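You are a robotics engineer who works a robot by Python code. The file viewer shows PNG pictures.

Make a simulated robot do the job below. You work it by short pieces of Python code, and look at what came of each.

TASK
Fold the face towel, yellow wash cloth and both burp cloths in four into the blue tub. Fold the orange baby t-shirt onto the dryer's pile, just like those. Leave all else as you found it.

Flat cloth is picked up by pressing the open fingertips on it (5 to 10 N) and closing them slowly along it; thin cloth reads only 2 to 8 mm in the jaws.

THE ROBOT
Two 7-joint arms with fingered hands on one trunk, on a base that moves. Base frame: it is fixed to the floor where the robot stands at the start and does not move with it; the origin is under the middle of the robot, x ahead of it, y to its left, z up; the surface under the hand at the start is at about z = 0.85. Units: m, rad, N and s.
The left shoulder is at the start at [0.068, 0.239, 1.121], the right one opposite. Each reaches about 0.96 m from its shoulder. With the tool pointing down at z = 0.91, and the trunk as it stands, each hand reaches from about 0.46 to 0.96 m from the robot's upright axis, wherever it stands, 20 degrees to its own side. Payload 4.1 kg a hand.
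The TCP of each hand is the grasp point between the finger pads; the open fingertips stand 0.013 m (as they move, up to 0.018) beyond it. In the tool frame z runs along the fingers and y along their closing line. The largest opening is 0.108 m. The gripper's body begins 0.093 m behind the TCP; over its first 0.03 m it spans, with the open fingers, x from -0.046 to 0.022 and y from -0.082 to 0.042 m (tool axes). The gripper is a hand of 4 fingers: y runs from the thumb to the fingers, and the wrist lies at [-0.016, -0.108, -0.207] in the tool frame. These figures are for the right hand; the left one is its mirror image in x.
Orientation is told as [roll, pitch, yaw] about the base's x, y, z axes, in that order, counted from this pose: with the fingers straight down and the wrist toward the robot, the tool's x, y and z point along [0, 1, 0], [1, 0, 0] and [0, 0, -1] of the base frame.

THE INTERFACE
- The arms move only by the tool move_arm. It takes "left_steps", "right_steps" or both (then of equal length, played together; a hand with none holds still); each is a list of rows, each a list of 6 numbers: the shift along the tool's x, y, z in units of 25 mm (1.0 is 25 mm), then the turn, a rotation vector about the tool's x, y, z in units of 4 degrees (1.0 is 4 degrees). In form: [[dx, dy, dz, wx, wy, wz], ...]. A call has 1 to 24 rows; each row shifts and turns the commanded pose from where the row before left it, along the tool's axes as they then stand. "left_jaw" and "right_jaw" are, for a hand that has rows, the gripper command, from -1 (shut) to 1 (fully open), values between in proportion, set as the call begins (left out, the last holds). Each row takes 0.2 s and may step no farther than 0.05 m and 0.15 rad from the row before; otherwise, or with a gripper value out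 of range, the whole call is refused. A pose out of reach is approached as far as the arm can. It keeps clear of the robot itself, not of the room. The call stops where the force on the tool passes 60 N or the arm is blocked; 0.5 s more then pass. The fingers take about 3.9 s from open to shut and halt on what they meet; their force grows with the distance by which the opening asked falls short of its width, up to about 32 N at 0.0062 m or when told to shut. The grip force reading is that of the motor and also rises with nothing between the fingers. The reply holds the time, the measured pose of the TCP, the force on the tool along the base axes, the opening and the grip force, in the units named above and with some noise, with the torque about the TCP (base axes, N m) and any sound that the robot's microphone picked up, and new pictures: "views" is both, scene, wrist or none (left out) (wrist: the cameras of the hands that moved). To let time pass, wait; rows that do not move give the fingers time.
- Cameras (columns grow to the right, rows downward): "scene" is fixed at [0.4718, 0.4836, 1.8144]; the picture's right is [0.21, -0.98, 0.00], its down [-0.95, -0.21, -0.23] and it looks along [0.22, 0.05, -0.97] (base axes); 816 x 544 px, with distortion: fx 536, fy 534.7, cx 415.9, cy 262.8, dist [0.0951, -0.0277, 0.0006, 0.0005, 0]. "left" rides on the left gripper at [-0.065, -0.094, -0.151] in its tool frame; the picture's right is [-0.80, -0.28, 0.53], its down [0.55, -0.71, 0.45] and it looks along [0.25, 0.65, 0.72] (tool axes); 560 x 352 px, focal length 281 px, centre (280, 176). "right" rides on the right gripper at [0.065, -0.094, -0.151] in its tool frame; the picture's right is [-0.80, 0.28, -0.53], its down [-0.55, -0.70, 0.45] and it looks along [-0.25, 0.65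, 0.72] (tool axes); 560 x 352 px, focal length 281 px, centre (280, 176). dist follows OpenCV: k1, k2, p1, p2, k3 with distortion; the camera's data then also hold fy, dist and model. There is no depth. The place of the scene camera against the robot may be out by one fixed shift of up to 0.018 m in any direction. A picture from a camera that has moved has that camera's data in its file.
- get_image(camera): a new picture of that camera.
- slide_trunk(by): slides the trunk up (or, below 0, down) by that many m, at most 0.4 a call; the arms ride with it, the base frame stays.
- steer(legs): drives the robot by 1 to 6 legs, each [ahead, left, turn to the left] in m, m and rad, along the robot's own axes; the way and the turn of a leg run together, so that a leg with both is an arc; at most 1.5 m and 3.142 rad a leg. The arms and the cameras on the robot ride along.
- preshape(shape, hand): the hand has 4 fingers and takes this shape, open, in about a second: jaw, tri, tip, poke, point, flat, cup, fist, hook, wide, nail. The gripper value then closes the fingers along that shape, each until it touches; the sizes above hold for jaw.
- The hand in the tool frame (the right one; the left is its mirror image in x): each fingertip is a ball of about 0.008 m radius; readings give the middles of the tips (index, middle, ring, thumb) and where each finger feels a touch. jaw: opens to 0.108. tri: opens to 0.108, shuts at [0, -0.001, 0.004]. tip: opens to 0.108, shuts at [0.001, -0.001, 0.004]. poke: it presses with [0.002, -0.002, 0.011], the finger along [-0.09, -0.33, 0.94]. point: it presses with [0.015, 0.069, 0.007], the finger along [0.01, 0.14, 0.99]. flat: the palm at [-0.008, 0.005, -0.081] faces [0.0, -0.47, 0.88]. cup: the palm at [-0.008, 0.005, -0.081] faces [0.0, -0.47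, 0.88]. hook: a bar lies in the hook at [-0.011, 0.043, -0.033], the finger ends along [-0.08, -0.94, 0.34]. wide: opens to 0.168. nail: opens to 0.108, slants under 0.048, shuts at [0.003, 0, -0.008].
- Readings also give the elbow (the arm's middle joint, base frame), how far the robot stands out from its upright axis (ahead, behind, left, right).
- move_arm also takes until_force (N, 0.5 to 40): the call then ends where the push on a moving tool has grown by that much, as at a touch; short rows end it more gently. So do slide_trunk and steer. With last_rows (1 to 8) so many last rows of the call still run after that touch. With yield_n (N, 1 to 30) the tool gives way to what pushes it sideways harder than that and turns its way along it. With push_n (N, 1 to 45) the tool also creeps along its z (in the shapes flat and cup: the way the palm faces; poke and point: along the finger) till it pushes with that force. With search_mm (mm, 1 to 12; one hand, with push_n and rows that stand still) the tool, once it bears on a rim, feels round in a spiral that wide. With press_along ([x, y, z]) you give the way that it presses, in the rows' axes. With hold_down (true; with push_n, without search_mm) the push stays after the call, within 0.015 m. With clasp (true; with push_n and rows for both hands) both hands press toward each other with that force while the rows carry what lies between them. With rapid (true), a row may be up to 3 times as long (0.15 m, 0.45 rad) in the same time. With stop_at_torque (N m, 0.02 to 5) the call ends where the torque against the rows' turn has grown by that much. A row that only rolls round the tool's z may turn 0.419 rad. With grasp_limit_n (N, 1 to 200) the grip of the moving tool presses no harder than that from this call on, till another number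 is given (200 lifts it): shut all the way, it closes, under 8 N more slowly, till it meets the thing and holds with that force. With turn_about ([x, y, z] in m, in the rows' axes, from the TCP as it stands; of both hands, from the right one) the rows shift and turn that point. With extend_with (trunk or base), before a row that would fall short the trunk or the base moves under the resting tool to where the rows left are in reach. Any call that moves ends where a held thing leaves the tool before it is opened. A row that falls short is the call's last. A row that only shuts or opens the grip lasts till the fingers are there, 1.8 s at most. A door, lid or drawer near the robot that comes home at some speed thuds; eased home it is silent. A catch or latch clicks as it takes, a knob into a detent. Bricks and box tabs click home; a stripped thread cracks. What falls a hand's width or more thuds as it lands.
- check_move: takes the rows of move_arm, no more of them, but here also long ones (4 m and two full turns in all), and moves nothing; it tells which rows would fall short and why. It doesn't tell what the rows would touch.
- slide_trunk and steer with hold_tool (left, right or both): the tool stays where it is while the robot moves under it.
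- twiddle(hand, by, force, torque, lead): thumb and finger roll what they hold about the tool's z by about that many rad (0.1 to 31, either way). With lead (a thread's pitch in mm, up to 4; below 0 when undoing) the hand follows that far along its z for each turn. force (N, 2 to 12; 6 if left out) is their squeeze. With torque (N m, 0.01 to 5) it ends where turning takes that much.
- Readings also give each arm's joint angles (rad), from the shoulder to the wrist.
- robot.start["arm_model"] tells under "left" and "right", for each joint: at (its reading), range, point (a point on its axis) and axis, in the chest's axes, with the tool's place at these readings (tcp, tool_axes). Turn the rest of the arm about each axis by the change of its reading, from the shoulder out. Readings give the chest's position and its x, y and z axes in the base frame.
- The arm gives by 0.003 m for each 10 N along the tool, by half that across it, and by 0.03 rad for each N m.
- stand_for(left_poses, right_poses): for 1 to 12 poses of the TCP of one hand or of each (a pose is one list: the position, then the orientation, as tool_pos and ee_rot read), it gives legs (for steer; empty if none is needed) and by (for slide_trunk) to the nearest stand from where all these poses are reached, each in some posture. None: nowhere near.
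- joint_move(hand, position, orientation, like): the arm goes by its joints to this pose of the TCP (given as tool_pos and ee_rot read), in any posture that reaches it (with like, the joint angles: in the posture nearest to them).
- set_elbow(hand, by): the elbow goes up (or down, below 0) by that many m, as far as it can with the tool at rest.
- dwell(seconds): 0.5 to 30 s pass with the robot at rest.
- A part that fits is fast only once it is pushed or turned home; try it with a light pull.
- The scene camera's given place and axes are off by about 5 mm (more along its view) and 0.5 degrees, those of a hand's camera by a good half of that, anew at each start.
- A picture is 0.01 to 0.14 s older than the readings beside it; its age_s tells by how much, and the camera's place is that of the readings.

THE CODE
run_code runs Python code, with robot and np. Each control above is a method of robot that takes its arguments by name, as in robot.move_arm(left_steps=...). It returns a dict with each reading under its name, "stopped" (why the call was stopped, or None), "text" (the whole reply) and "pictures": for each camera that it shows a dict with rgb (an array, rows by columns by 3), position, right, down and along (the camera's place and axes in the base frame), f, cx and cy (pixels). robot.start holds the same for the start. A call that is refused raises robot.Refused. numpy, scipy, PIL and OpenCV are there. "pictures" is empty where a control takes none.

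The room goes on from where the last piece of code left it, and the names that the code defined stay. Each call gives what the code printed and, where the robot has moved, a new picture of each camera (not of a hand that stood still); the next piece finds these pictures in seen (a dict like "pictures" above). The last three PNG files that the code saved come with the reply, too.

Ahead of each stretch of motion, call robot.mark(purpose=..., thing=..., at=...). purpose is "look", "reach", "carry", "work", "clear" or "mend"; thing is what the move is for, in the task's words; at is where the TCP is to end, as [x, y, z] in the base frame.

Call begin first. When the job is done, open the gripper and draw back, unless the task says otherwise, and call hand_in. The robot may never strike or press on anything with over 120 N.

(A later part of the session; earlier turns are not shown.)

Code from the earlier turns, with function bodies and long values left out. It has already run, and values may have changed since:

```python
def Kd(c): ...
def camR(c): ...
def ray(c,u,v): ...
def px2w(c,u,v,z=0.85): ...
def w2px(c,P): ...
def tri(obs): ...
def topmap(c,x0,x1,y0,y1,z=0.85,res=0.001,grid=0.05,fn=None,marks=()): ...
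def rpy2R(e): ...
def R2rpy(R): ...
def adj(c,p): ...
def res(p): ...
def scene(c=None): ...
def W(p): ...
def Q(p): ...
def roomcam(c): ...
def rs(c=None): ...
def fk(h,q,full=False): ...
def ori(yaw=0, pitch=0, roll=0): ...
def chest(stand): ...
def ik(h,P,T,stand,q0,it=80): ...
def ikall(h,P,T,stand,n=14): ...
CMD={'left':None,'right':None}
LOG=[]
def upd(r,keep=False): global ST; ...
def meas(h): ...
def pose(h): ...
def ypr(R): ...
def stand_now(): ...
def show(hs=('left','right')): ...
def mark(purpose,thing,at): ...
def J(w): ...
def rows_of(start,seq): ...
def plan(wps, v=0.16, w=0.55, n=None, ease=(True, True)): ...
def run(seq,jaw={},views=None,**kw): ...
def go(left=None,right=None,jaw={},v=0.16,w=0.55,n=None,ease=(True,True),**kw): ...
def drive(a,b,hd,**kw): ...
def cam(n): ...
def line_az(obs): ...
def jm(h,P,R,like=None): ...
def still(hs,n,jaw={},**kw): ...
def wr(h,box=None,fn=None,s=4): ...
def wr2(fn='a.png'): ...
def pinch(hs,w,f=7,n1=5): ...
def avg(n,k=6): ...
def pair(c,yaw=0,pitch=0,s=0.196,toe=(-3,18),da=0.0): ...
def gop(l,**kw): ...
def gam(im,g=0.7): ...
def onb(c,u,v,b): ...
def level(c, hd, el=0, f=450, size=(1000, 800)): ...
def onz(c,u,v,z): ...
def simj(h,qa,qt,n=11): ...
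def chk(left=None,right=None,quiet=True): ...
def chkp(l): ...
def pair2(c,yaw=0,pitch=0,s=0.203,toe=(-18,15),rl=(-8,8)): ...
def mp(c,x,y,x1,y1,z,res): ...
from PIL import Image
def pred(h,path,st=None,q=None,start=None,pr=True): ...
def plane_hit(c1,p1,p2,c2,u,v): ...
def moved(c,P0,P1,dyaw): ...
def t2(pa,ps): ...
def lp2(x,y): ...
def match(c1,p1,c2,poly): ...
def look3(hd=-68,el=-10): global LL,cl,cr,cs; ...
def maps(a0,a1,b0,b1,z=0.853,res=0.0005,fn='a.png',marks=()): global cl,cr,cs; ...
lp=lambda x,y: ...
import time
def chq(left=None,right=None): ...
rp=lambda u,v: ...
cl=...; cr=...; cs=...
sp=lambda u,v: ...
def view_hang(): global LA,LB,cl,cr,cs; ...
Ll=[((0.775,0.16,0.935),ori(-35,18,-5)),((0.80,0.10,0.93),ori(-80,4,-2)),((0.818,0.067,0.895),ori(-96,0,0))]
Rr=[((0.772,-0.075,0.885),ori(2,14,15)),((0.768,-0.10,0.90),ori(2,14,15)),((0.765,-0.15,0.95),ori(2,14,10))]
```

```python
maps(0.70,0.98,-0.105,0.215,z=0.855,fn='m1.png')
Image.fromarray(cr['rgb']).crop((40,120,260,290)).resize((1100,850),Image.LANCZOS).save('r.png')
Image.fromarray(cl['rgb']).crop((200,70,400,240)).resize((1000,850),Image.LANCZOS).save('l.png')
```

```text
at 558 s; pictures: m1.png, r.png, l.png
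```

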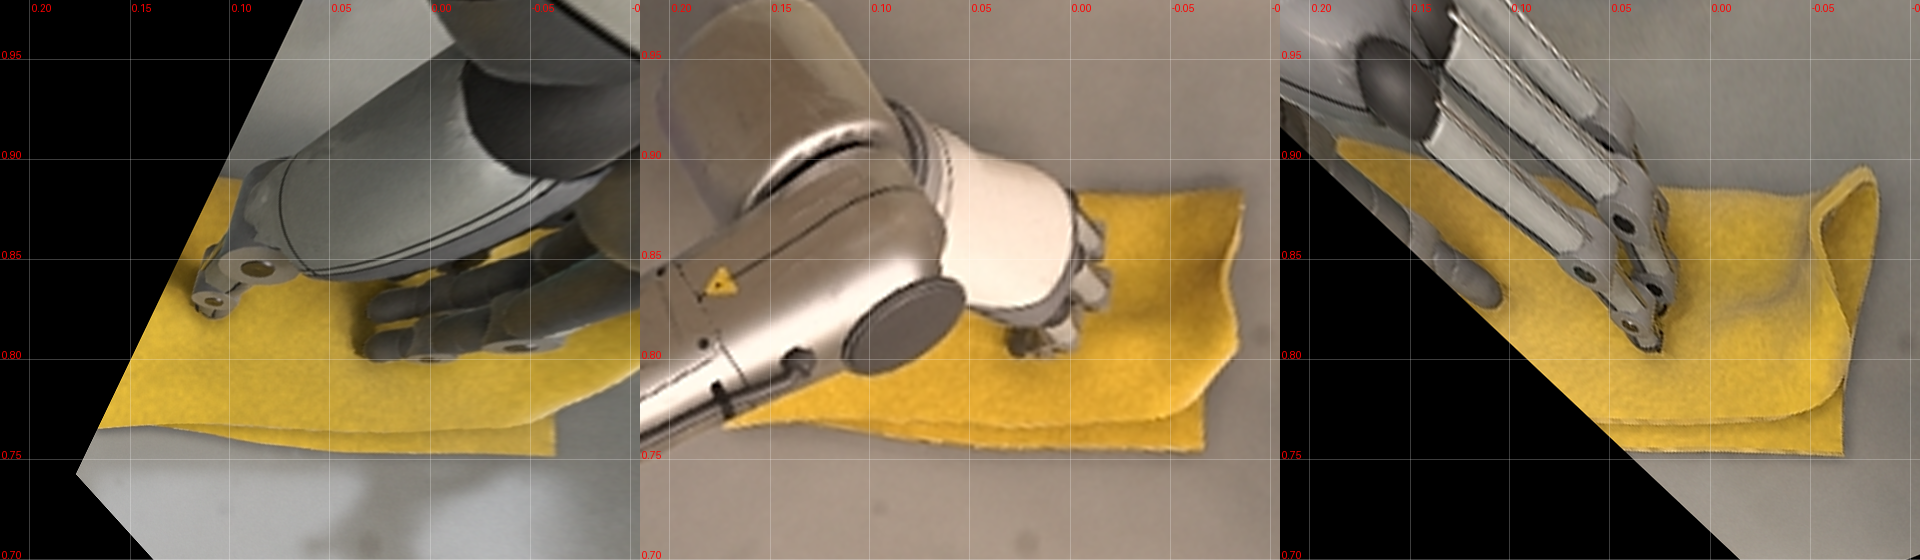

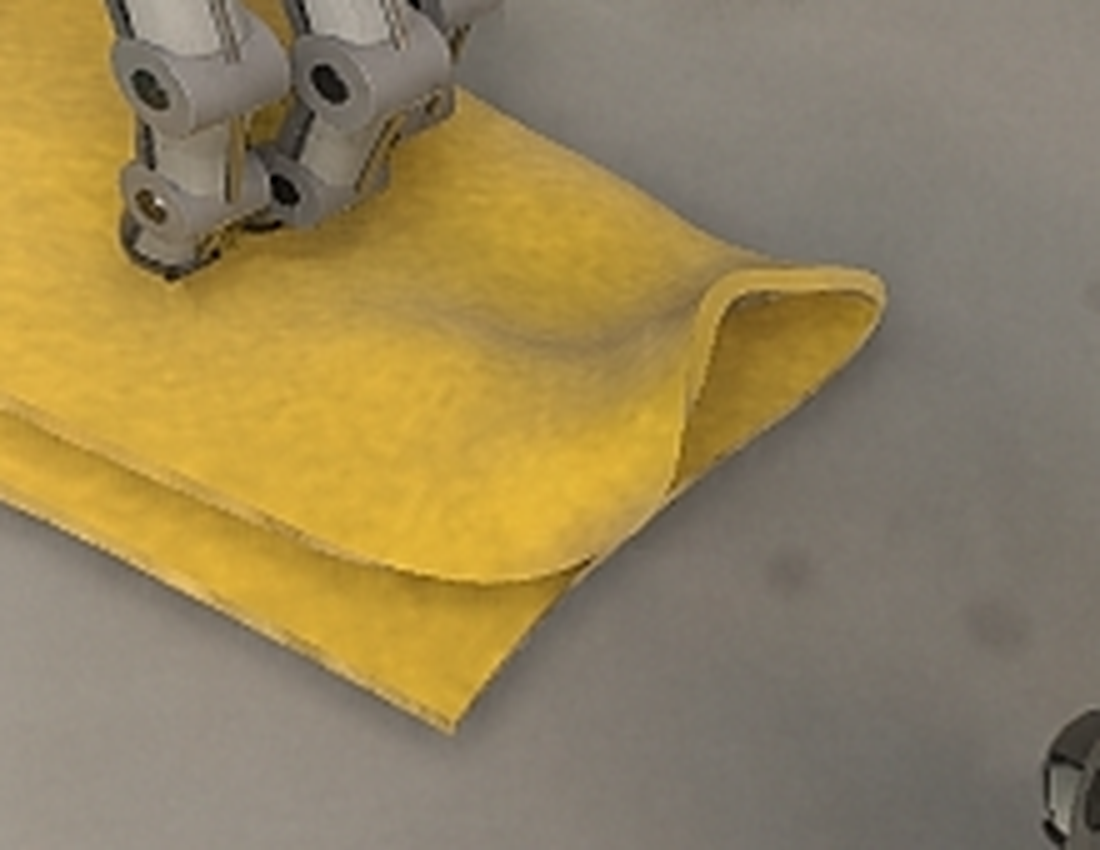

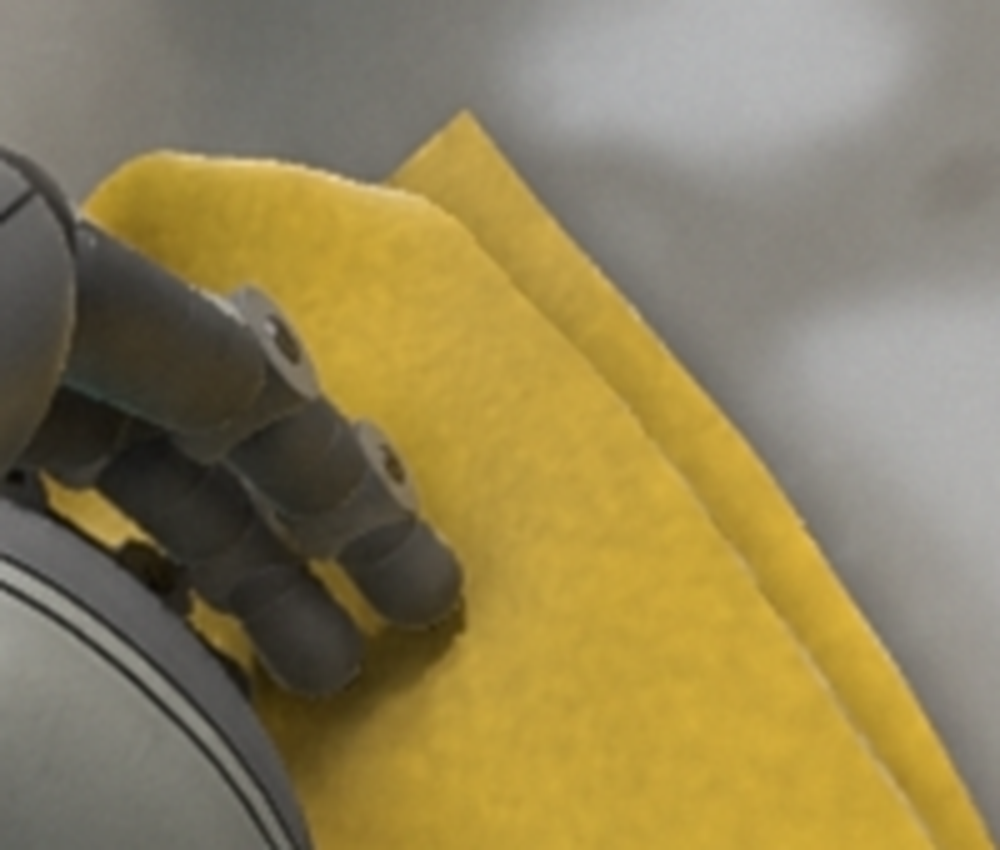

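```python
mark('work','yellow wash cloth',(0.825,0.075,0.99))
still(['left'],10,jaw={'left':0},push_n=7);show(['left'])
P,R=meas('left');CMD['left']=(P+R[:,2]*0.004,R)
Ll=[((0.818,0.067,0.915),ori(-96,0,0)),((0.82,0.075,0.985),ori(-85,0,0))]
if chk(left=Ll):
    go(left=Ll,v=0.08);show(['left']);time.sleep(0.5)
    cl=cam('left');cr=cam('right');cs=cam('scene')
    Image.fromarray(level(cr,42,-28,f=700)['rgb']).save('r.png');wr('left',fn='l.png')
```

```text
t 563.8 stop None stand [  0.166   0.022 -12.086   1.201]
  left [0.8188 0.0661 0.8709] [-96.1   0.2   0.1] w 0.0 g 31.3 F [2.3 1.  7.3] elb [0.61 0.43 1.09] q [ 0.88  0.94 -0.87  1.76  1.64 -1.1  -0.66]
t 566.1 stop None stand [  0.166   0.022 -12.086   1.201]
  left [0.8199 0.0762 0.986 ] [-85.2  -0.   -0.5] w 0.0 g 32.1 F [ 0.9  0.7 -1.1] elb [0.61 0.45 1.15] q [ 0.98  1.06 -0.78  1.91  1.66 -1.16 -0.33]
at 567 s; pictures: scene, left, r.png, l.png
```

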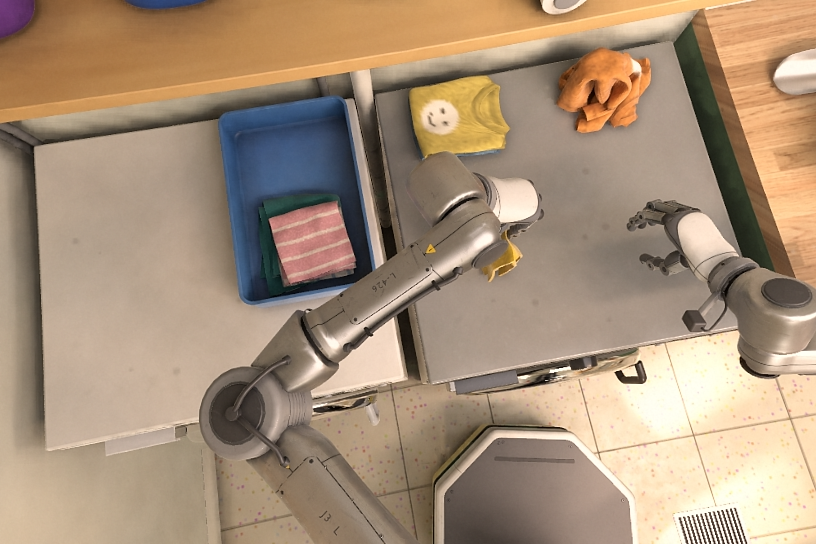

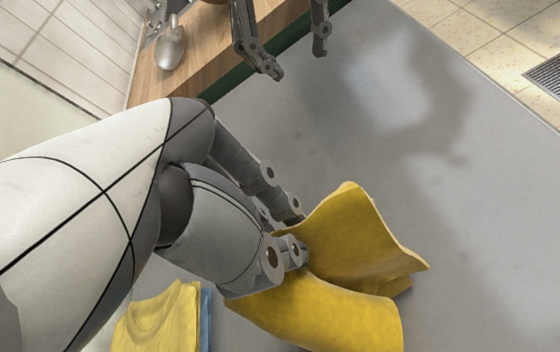

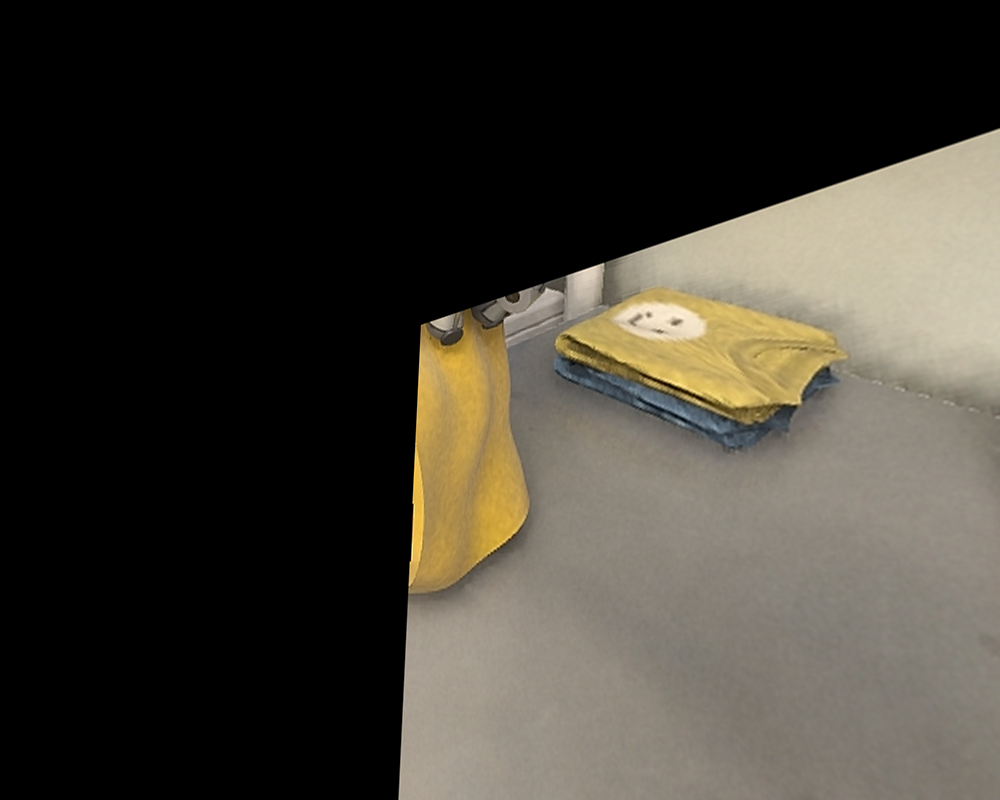

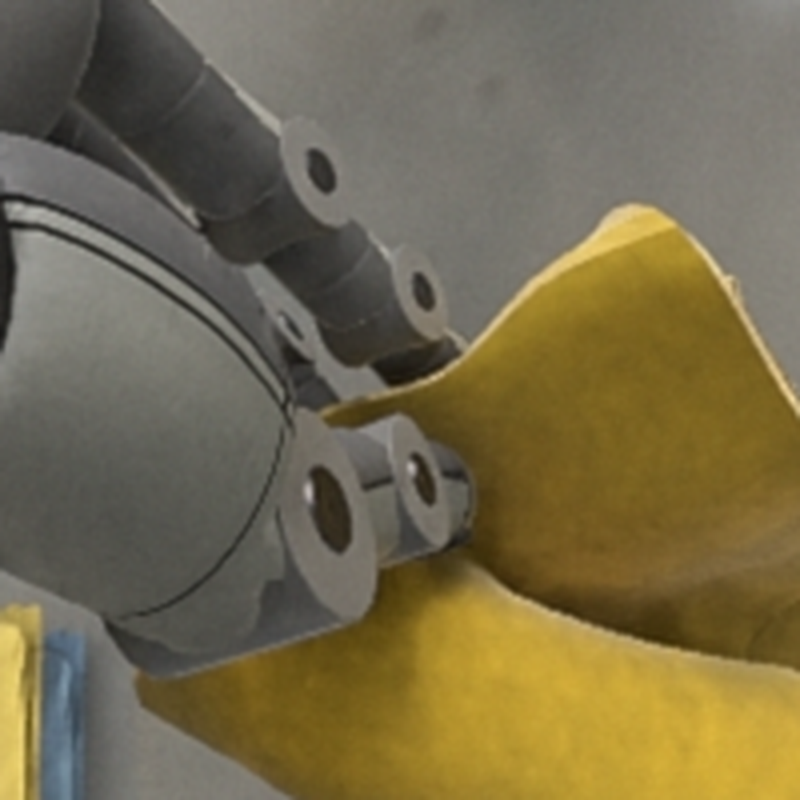

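```python
cl=avg('left',3);cs=avg('scene',3);cr=avg('right',3)
Image.fromarray(cl['rgb']).crop((200,150,460,352)).resize((1170,909),Image.LANCZOS).save('l.png')
Image.fromarray(cs['rgb']).crop((460,200,560,300)).resize((900,900),Image.LANCZOS).save('s.png')
Image.fromarray(cr['rgb']).resize((1120,704),Image.LANCZOS).save('r.png')
```

```text
at 567 s; pictures: l.png, s.png, r.png
```

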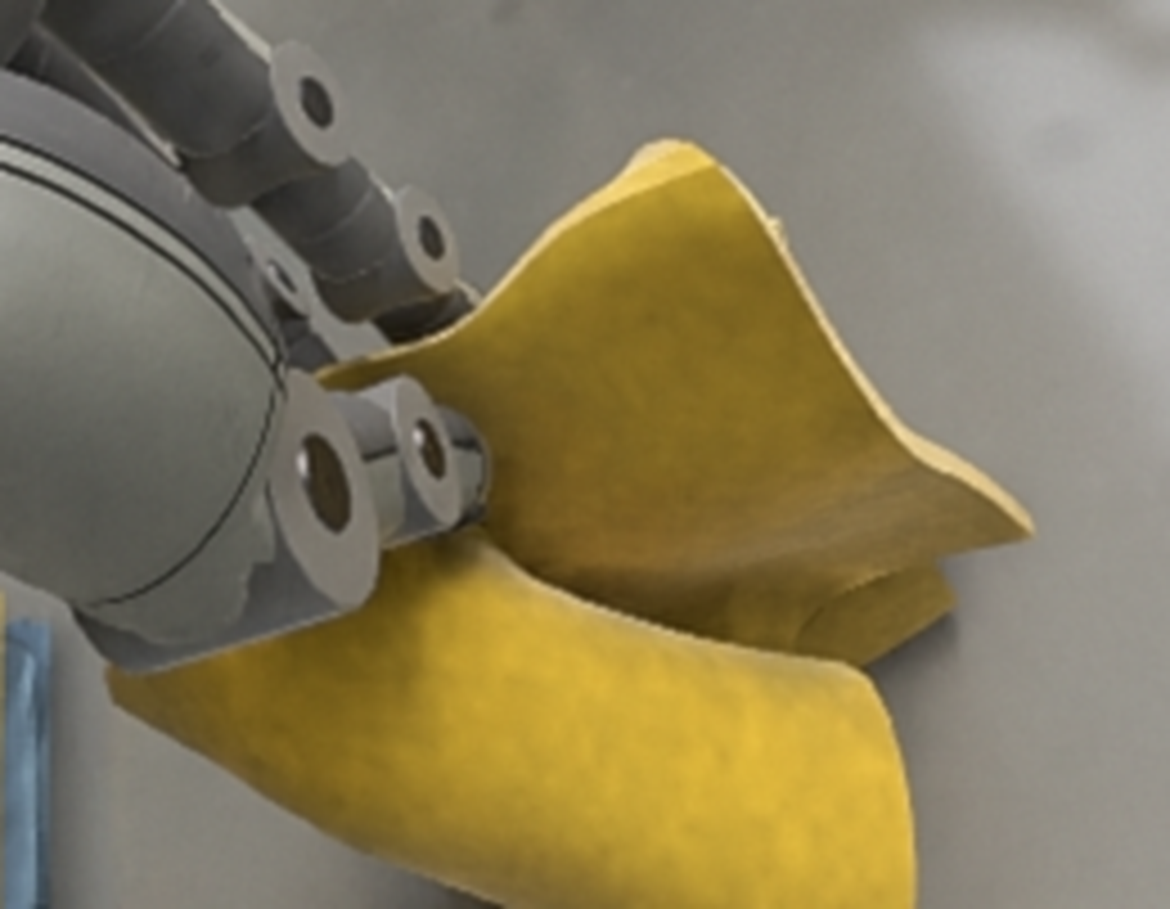

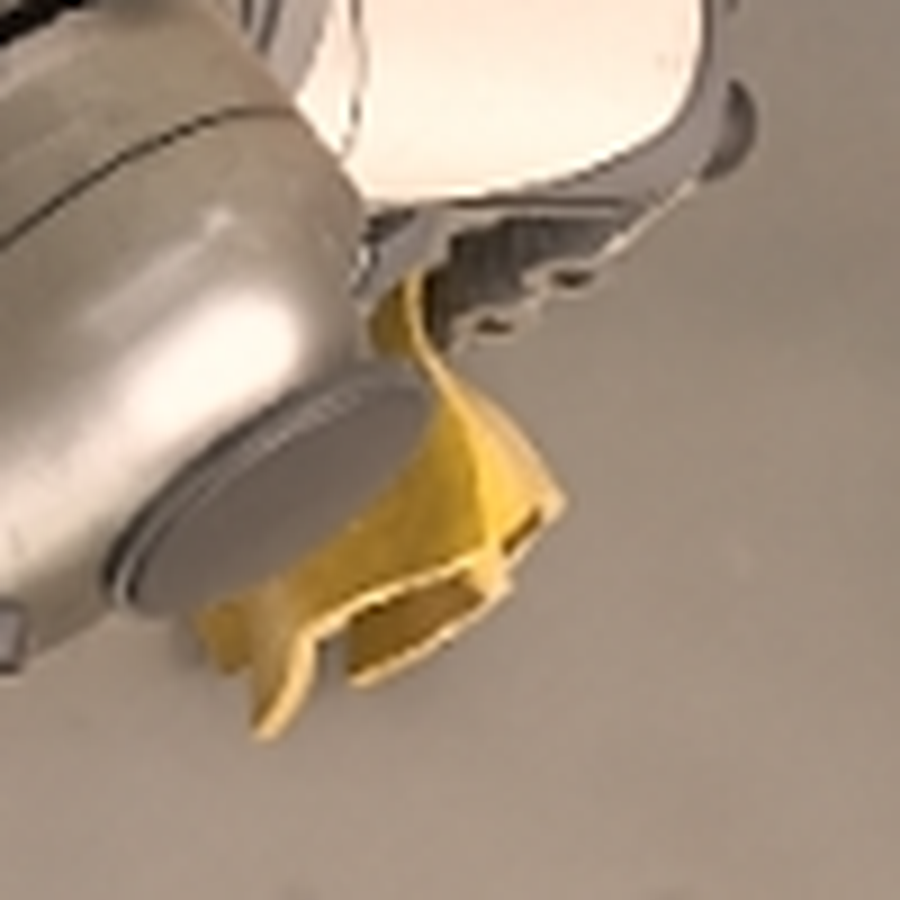

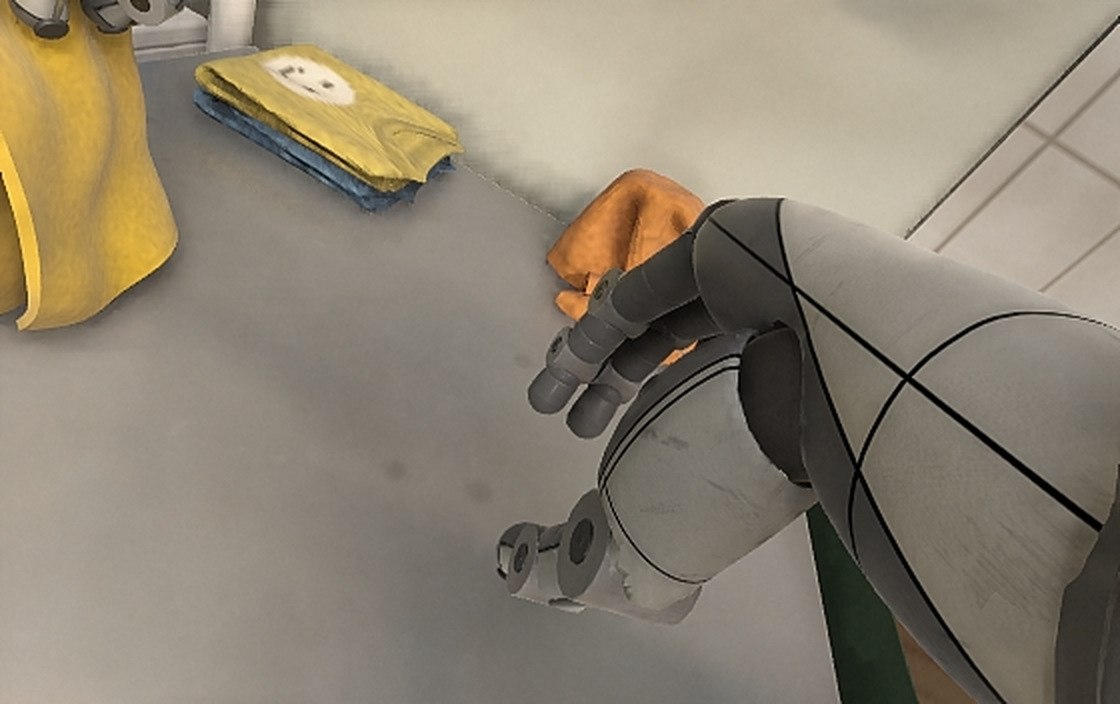

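```python
Ll=[((0.80,0.12,1.012),ori(-68,0,0)),((0.77,0.19,1.02),ori(-45,0,0))]
if chk(left=Ll):
    mark('carry','yellow wash cloth',(0.92,0.399,0.928))
    go(left=Ll,v=0.10);show(['left']);time.sleep(0.7)
    cl=avg('left',2);cs=avg('scene',2);cr=avg('right',2)
    Image.fromarray(cl['rgb']).crop((200,150,460,352)).resize((1170,909),Image.LANCZOS).save('l.png')
    Image.fromarray(cs['rgb']).crop((390,210,510,330)).resize((960,960),Image.LANCZOS).save('s.png')
    Image.fromarray(cr['rgb']).resize((1120,704),Image.LANCZOS).save('r.png')
```

```text
t 569.6 stop None stand [  0.166   0.022 -12.086   1.201]
  left [0.7697 0.1898 1.0199] [-44.9   0.2   0.2] w 0.0 g 31.9 F [ 1.1 -1.  -0.9] elb [0.5  0.56 1.2 ] q [ 0.73  1.47 -0.69  2.33  1.25 -1.    0.55]
at 571 s; pictures: scene, left, l.png, s.png, r.png
```

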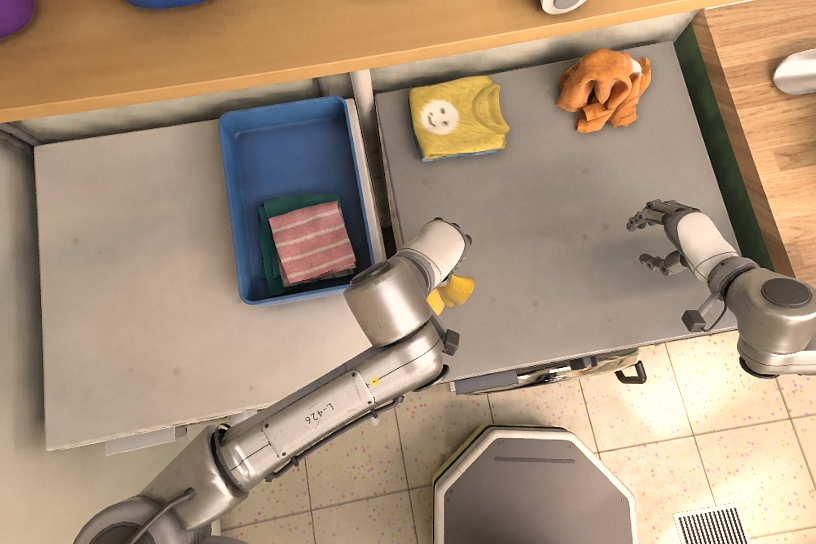

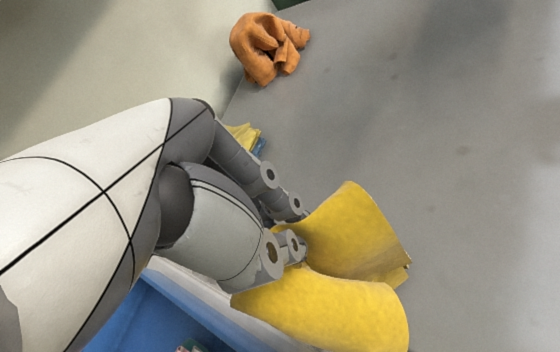

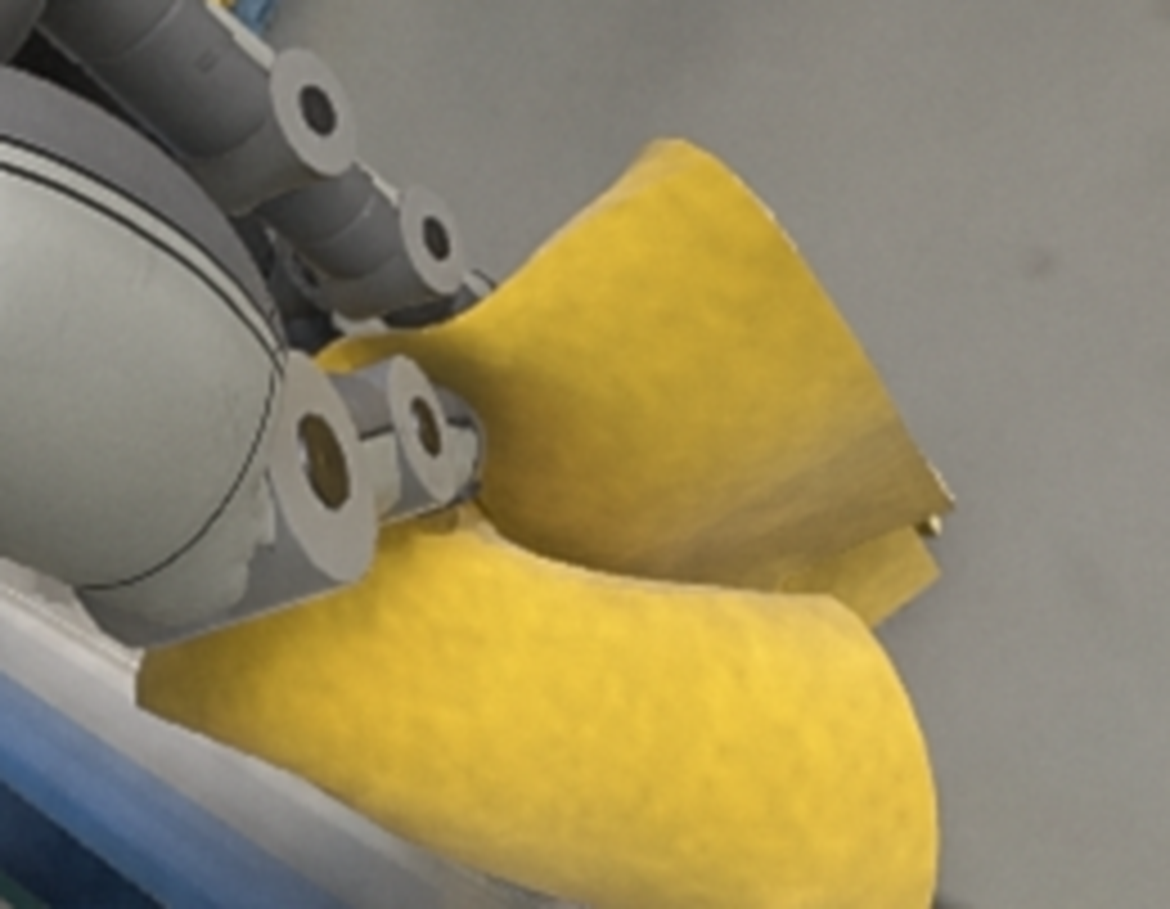

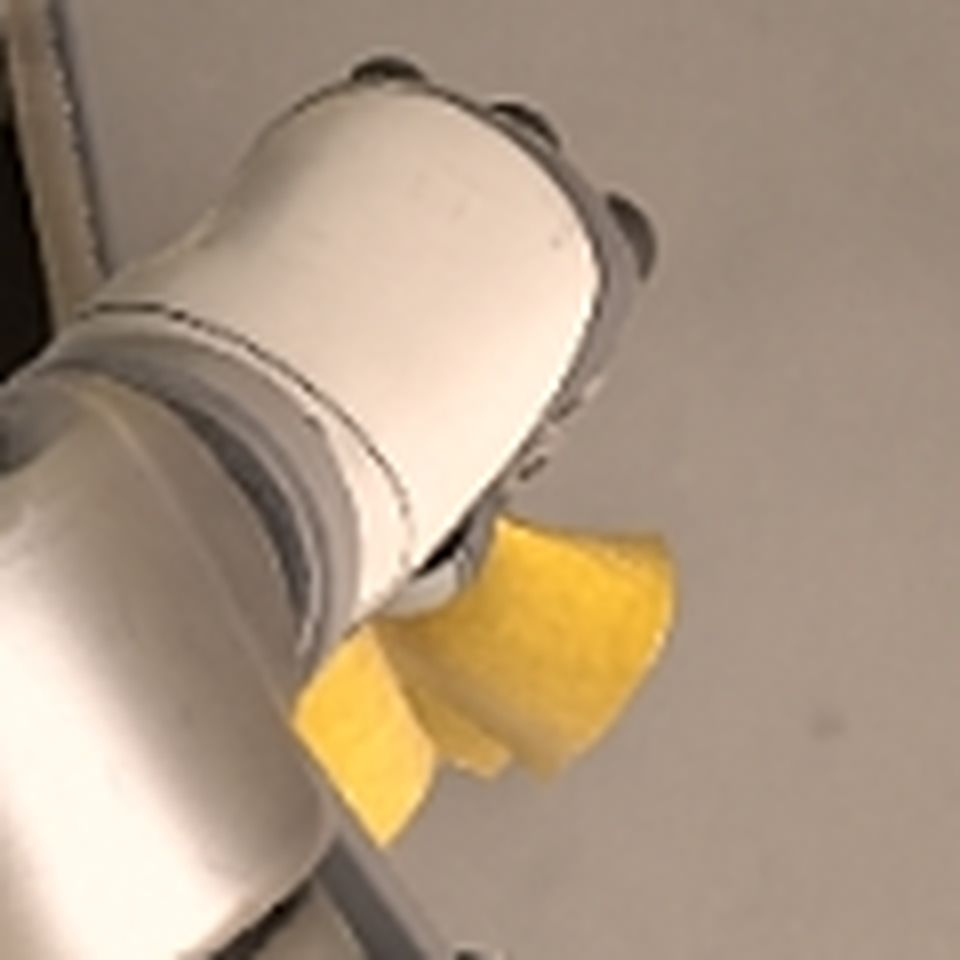

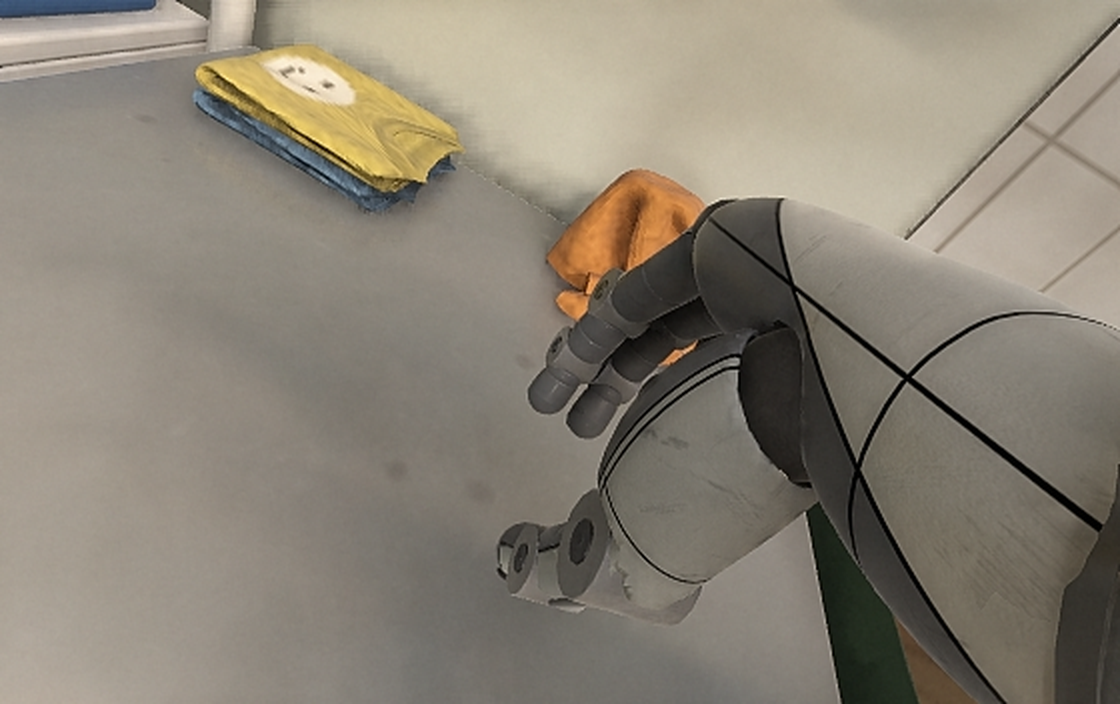

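```python
Ll=[((0.73,0.31,1.012),ori(-18,0,0)),((0.725,0.386,0.995),ori(-3,0,0)),((0.76,0.394,0.978),ori(-2,0,0)),((0.815,0.395,0.965),ori(-3,-10,0)),((0.85,0.395,0.955),ori(-4,-18,0)),((0.885,0.395,0.943),ori(-5,-25,0))]
pred('left',Ll)
if chk(left=Ll):
    go(left=Ll,v=0.11);show(['left'])
    cl=avg('left',2);cs=avg('scene',2)
    Image.fromarray(cl['rgb']).crop((200,130,500,352)).resize((1200,888),Image.LANCZOS).save('l.png')
    topmap(cs,0.74,1.02,0.26,0.54,z=0.915,res=0.0004,fn='s.png')
```

```text
left [ 0.36  1.9  -0.62  2.46  0.96 -0.75  1.11] 0.0001 elb [0.4  0.59 1.32] wr [0.63 0.36 1.22]
left [ 0.29  2.07 -0.8   2.41  0.72 -0.59  1.47] 0.0002 elb [0.37 0.58 1.37] wr [0.62 0.41 1.2 ]
left [ 0.29  1.93 -0.74  2.31  0.8  -0.69  1.34] 0.0001 elb [0.39 0.59 1.32] wr [0.65 0.41 1.18]
left [ 0.54  1.64 -0.71  2.06  1.2  -1.03  0.9 ] 0.0 elb [0.45 0.59 1.23] wr [0.75 0.41 1.19]
left [ 0.71  1.47 -0.75  1.84  1.33 -1.24  0.71] 0.0 elb [0.5  0.56 1.2 ] wr [0.81 0.41 1.19]
left [ 0.85  1.31 -0.81  1.58  1.38 -1.38  0.55] 0.0 elb [0.55 0.53 1.17] wr [0.88 0.41 1.18]
t 575.3 stop None stand [  0.166   0.022 -12.086   1.201]
  left [0.8843 0.3958 0.943 ] [ -4.8 -24.8   0.2] w 0.0 g 31.6 F [1.4 0.8 0.5] elb [0.55 0.53 1.18] q [ 0.84  1.33 -0.82  1.58  1.38 -1.37  0.55]
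at 575 s; pictures: scene, left, l.png, s.png
```

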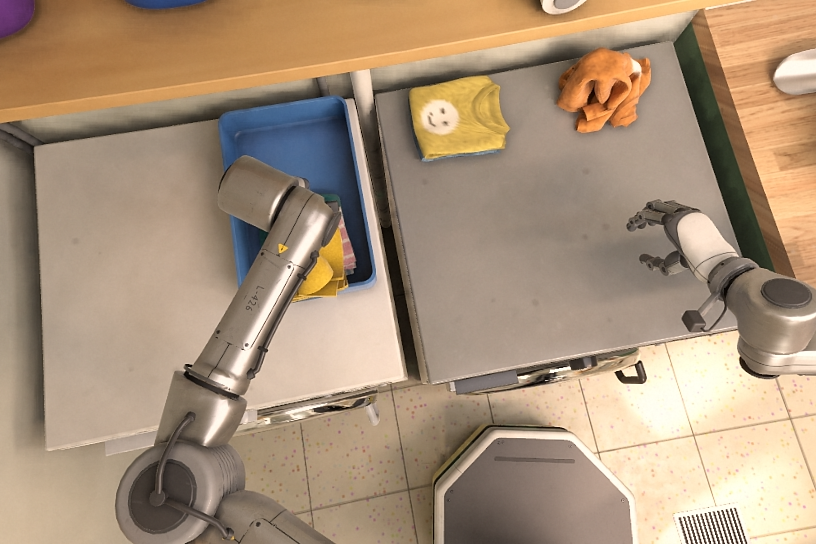

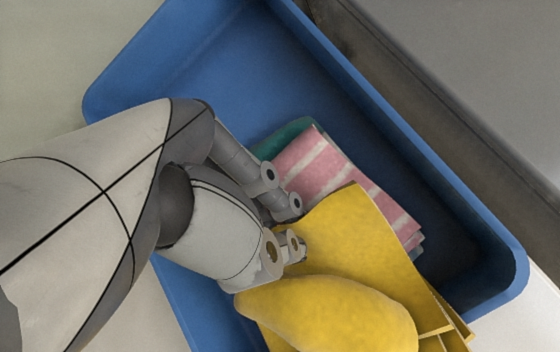

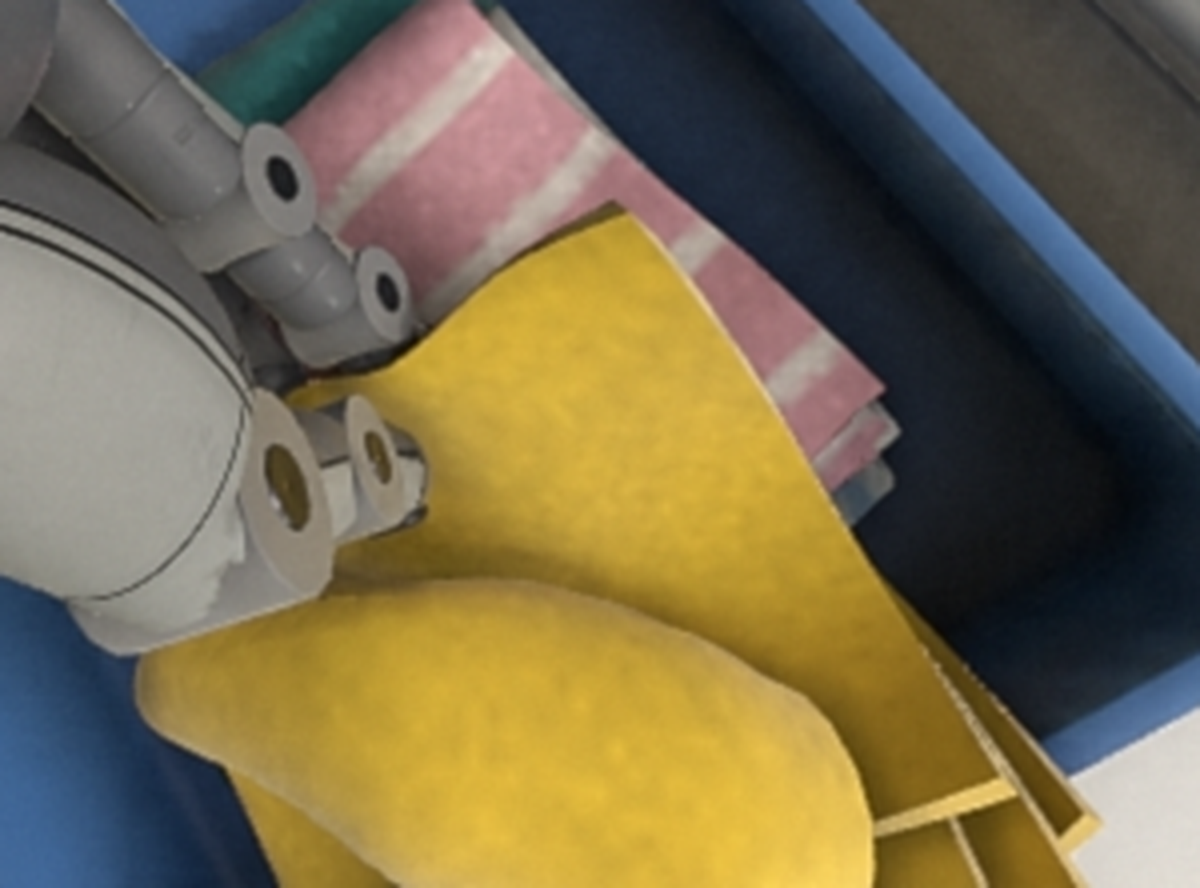

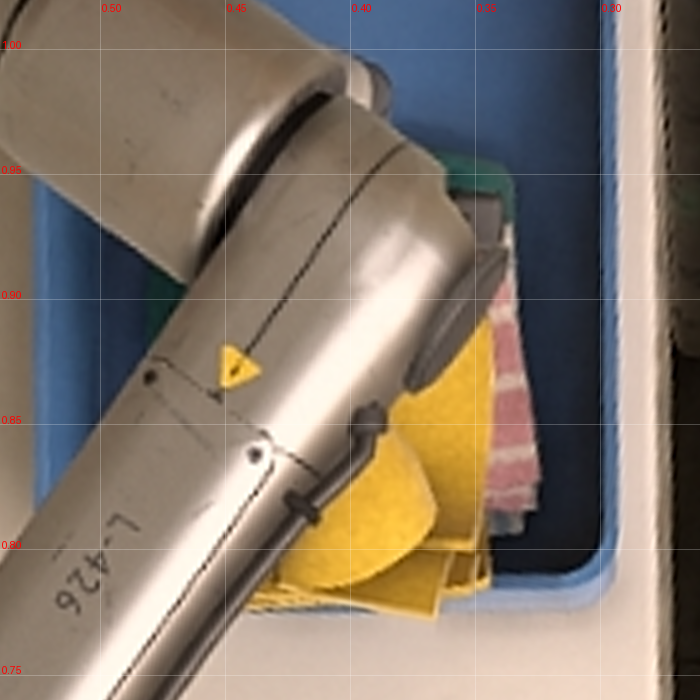

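```python
Ll=[((0.915,0.391,0.934),ori(-6,-29,0)),((0.928,0.390,0.928),ori(-6,-30,0))]
if chk(left=Ll):
    go(left=Ll,v=0.06)
    mark('clear','yellow wash cloth',(0.94,0.39,0.93))
    go(left=[((0.936,0.390,0.929),ori(-6,-30,0))],jaw={'left':0.035},n=7);show(['left'])
    cl=avg('left',2);cs=avg('scene',2)
    Image.fromarray(cl['rgb']).crop((200,130,500,352)).resize((1200,888),Image.LANCZOS).save('l.png')
    topmap(cs,0.74,1.02,0.26,0.54,z=0.915,res=0.0004,fn='s.png')
```

```text
t 578.9 stop None stand [  0.166   0.022 -12.086   1.201]
  left [0.9363 0.3907 0.9298] [ -5.9 -30.4  -0.3] w 0.0359 g 0.2 F [ 1.8  1.3 -2.1] elb [0.6  0.46 1.16] q [ 1.    1.12 -0.88  1.19  1.38 -1.48  0.35]
at 579 s; pictures: scene, left, l.png, s.png
```

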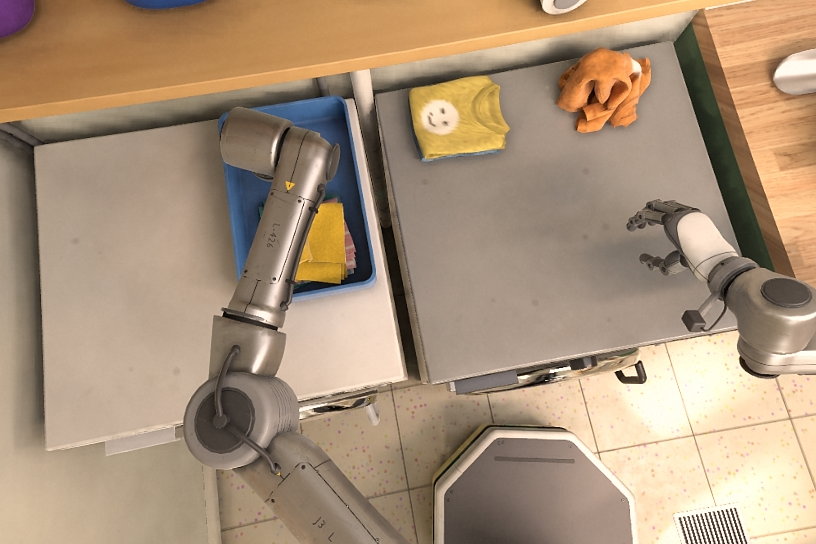

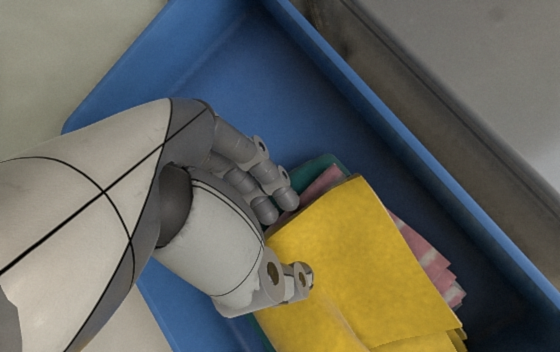

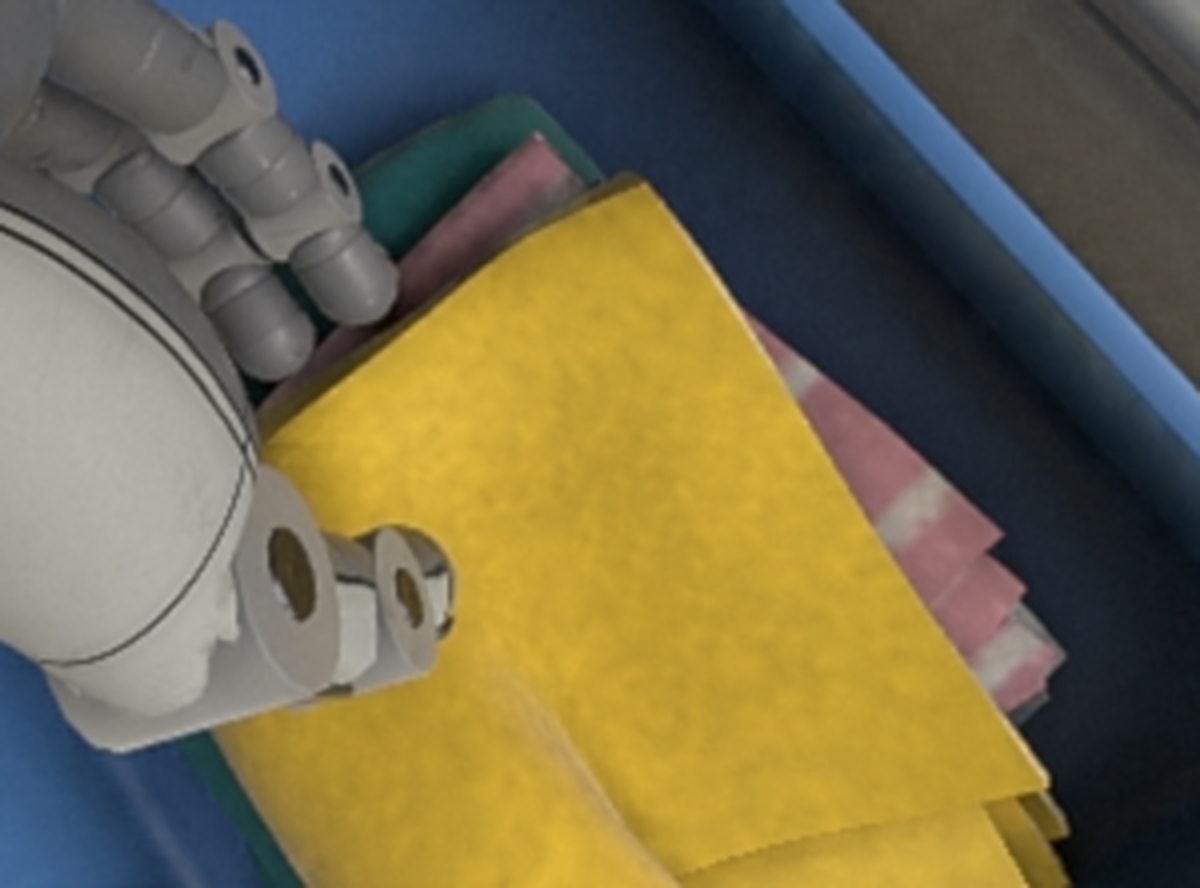

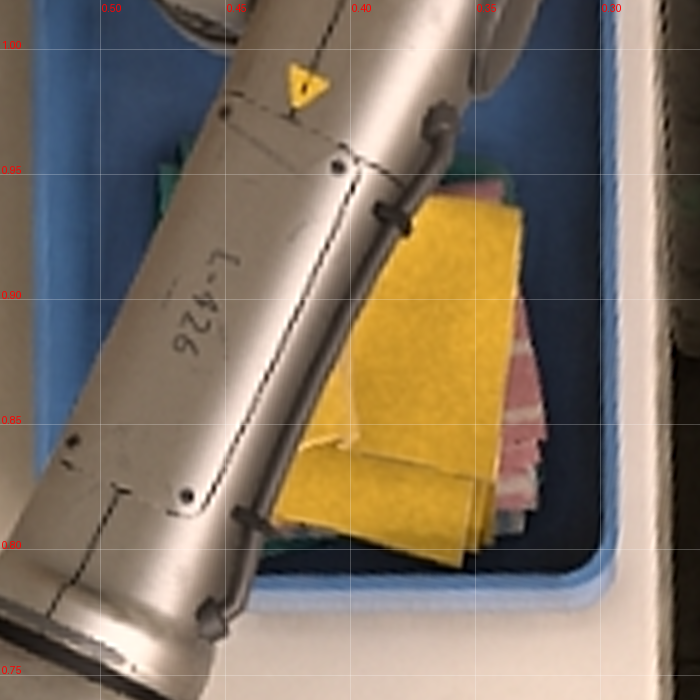

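```python
Ll=[((0.948,0.39,0.937),ori(-6,-30,0)),((0.952,0.385,0.958),ori(-6,-26,0)),((0.92,0.36,0.985),ori(-6,-15,0)),((0.85,0.28,1.0),ori(-6,0,0)),((0.82,0.20,1.0),ori(-4,5,0))]
if chk(left=Ll):
    mark('clear','yellow wash cloth',Ll[-1][0])
    go(left=Ll[:3],v=0.12,ease=(True,True));
    c1=avg('left',2)
    go(left=Ll[3:],v=0.14);show(['left'])
    cs=avg('scene',4)
    Image.fromarray(c1['rgb']).resize((1120,704),Image.LANCZOS).save('l.png')
    topmap(cs,0.76,1.0,0.28,0.52,z=0.915,res=0.0003,fn='s.png')
```

```text
t 582.4 stop None stand [  0.166   0.022 -12.086   1.201]
  left [0.8193 0.1994 1.0003] [-4.   4.7  0.2] w 0.0359 g 0.0 F [ 0.9  1.  -1.5] elb [0.54 0.53 1.15] q [ 0.74  1.28 -0.79  2.31  0.7  -1.41  1.32]
at 582 s; pictures: scene, left, l.png, s.png
```

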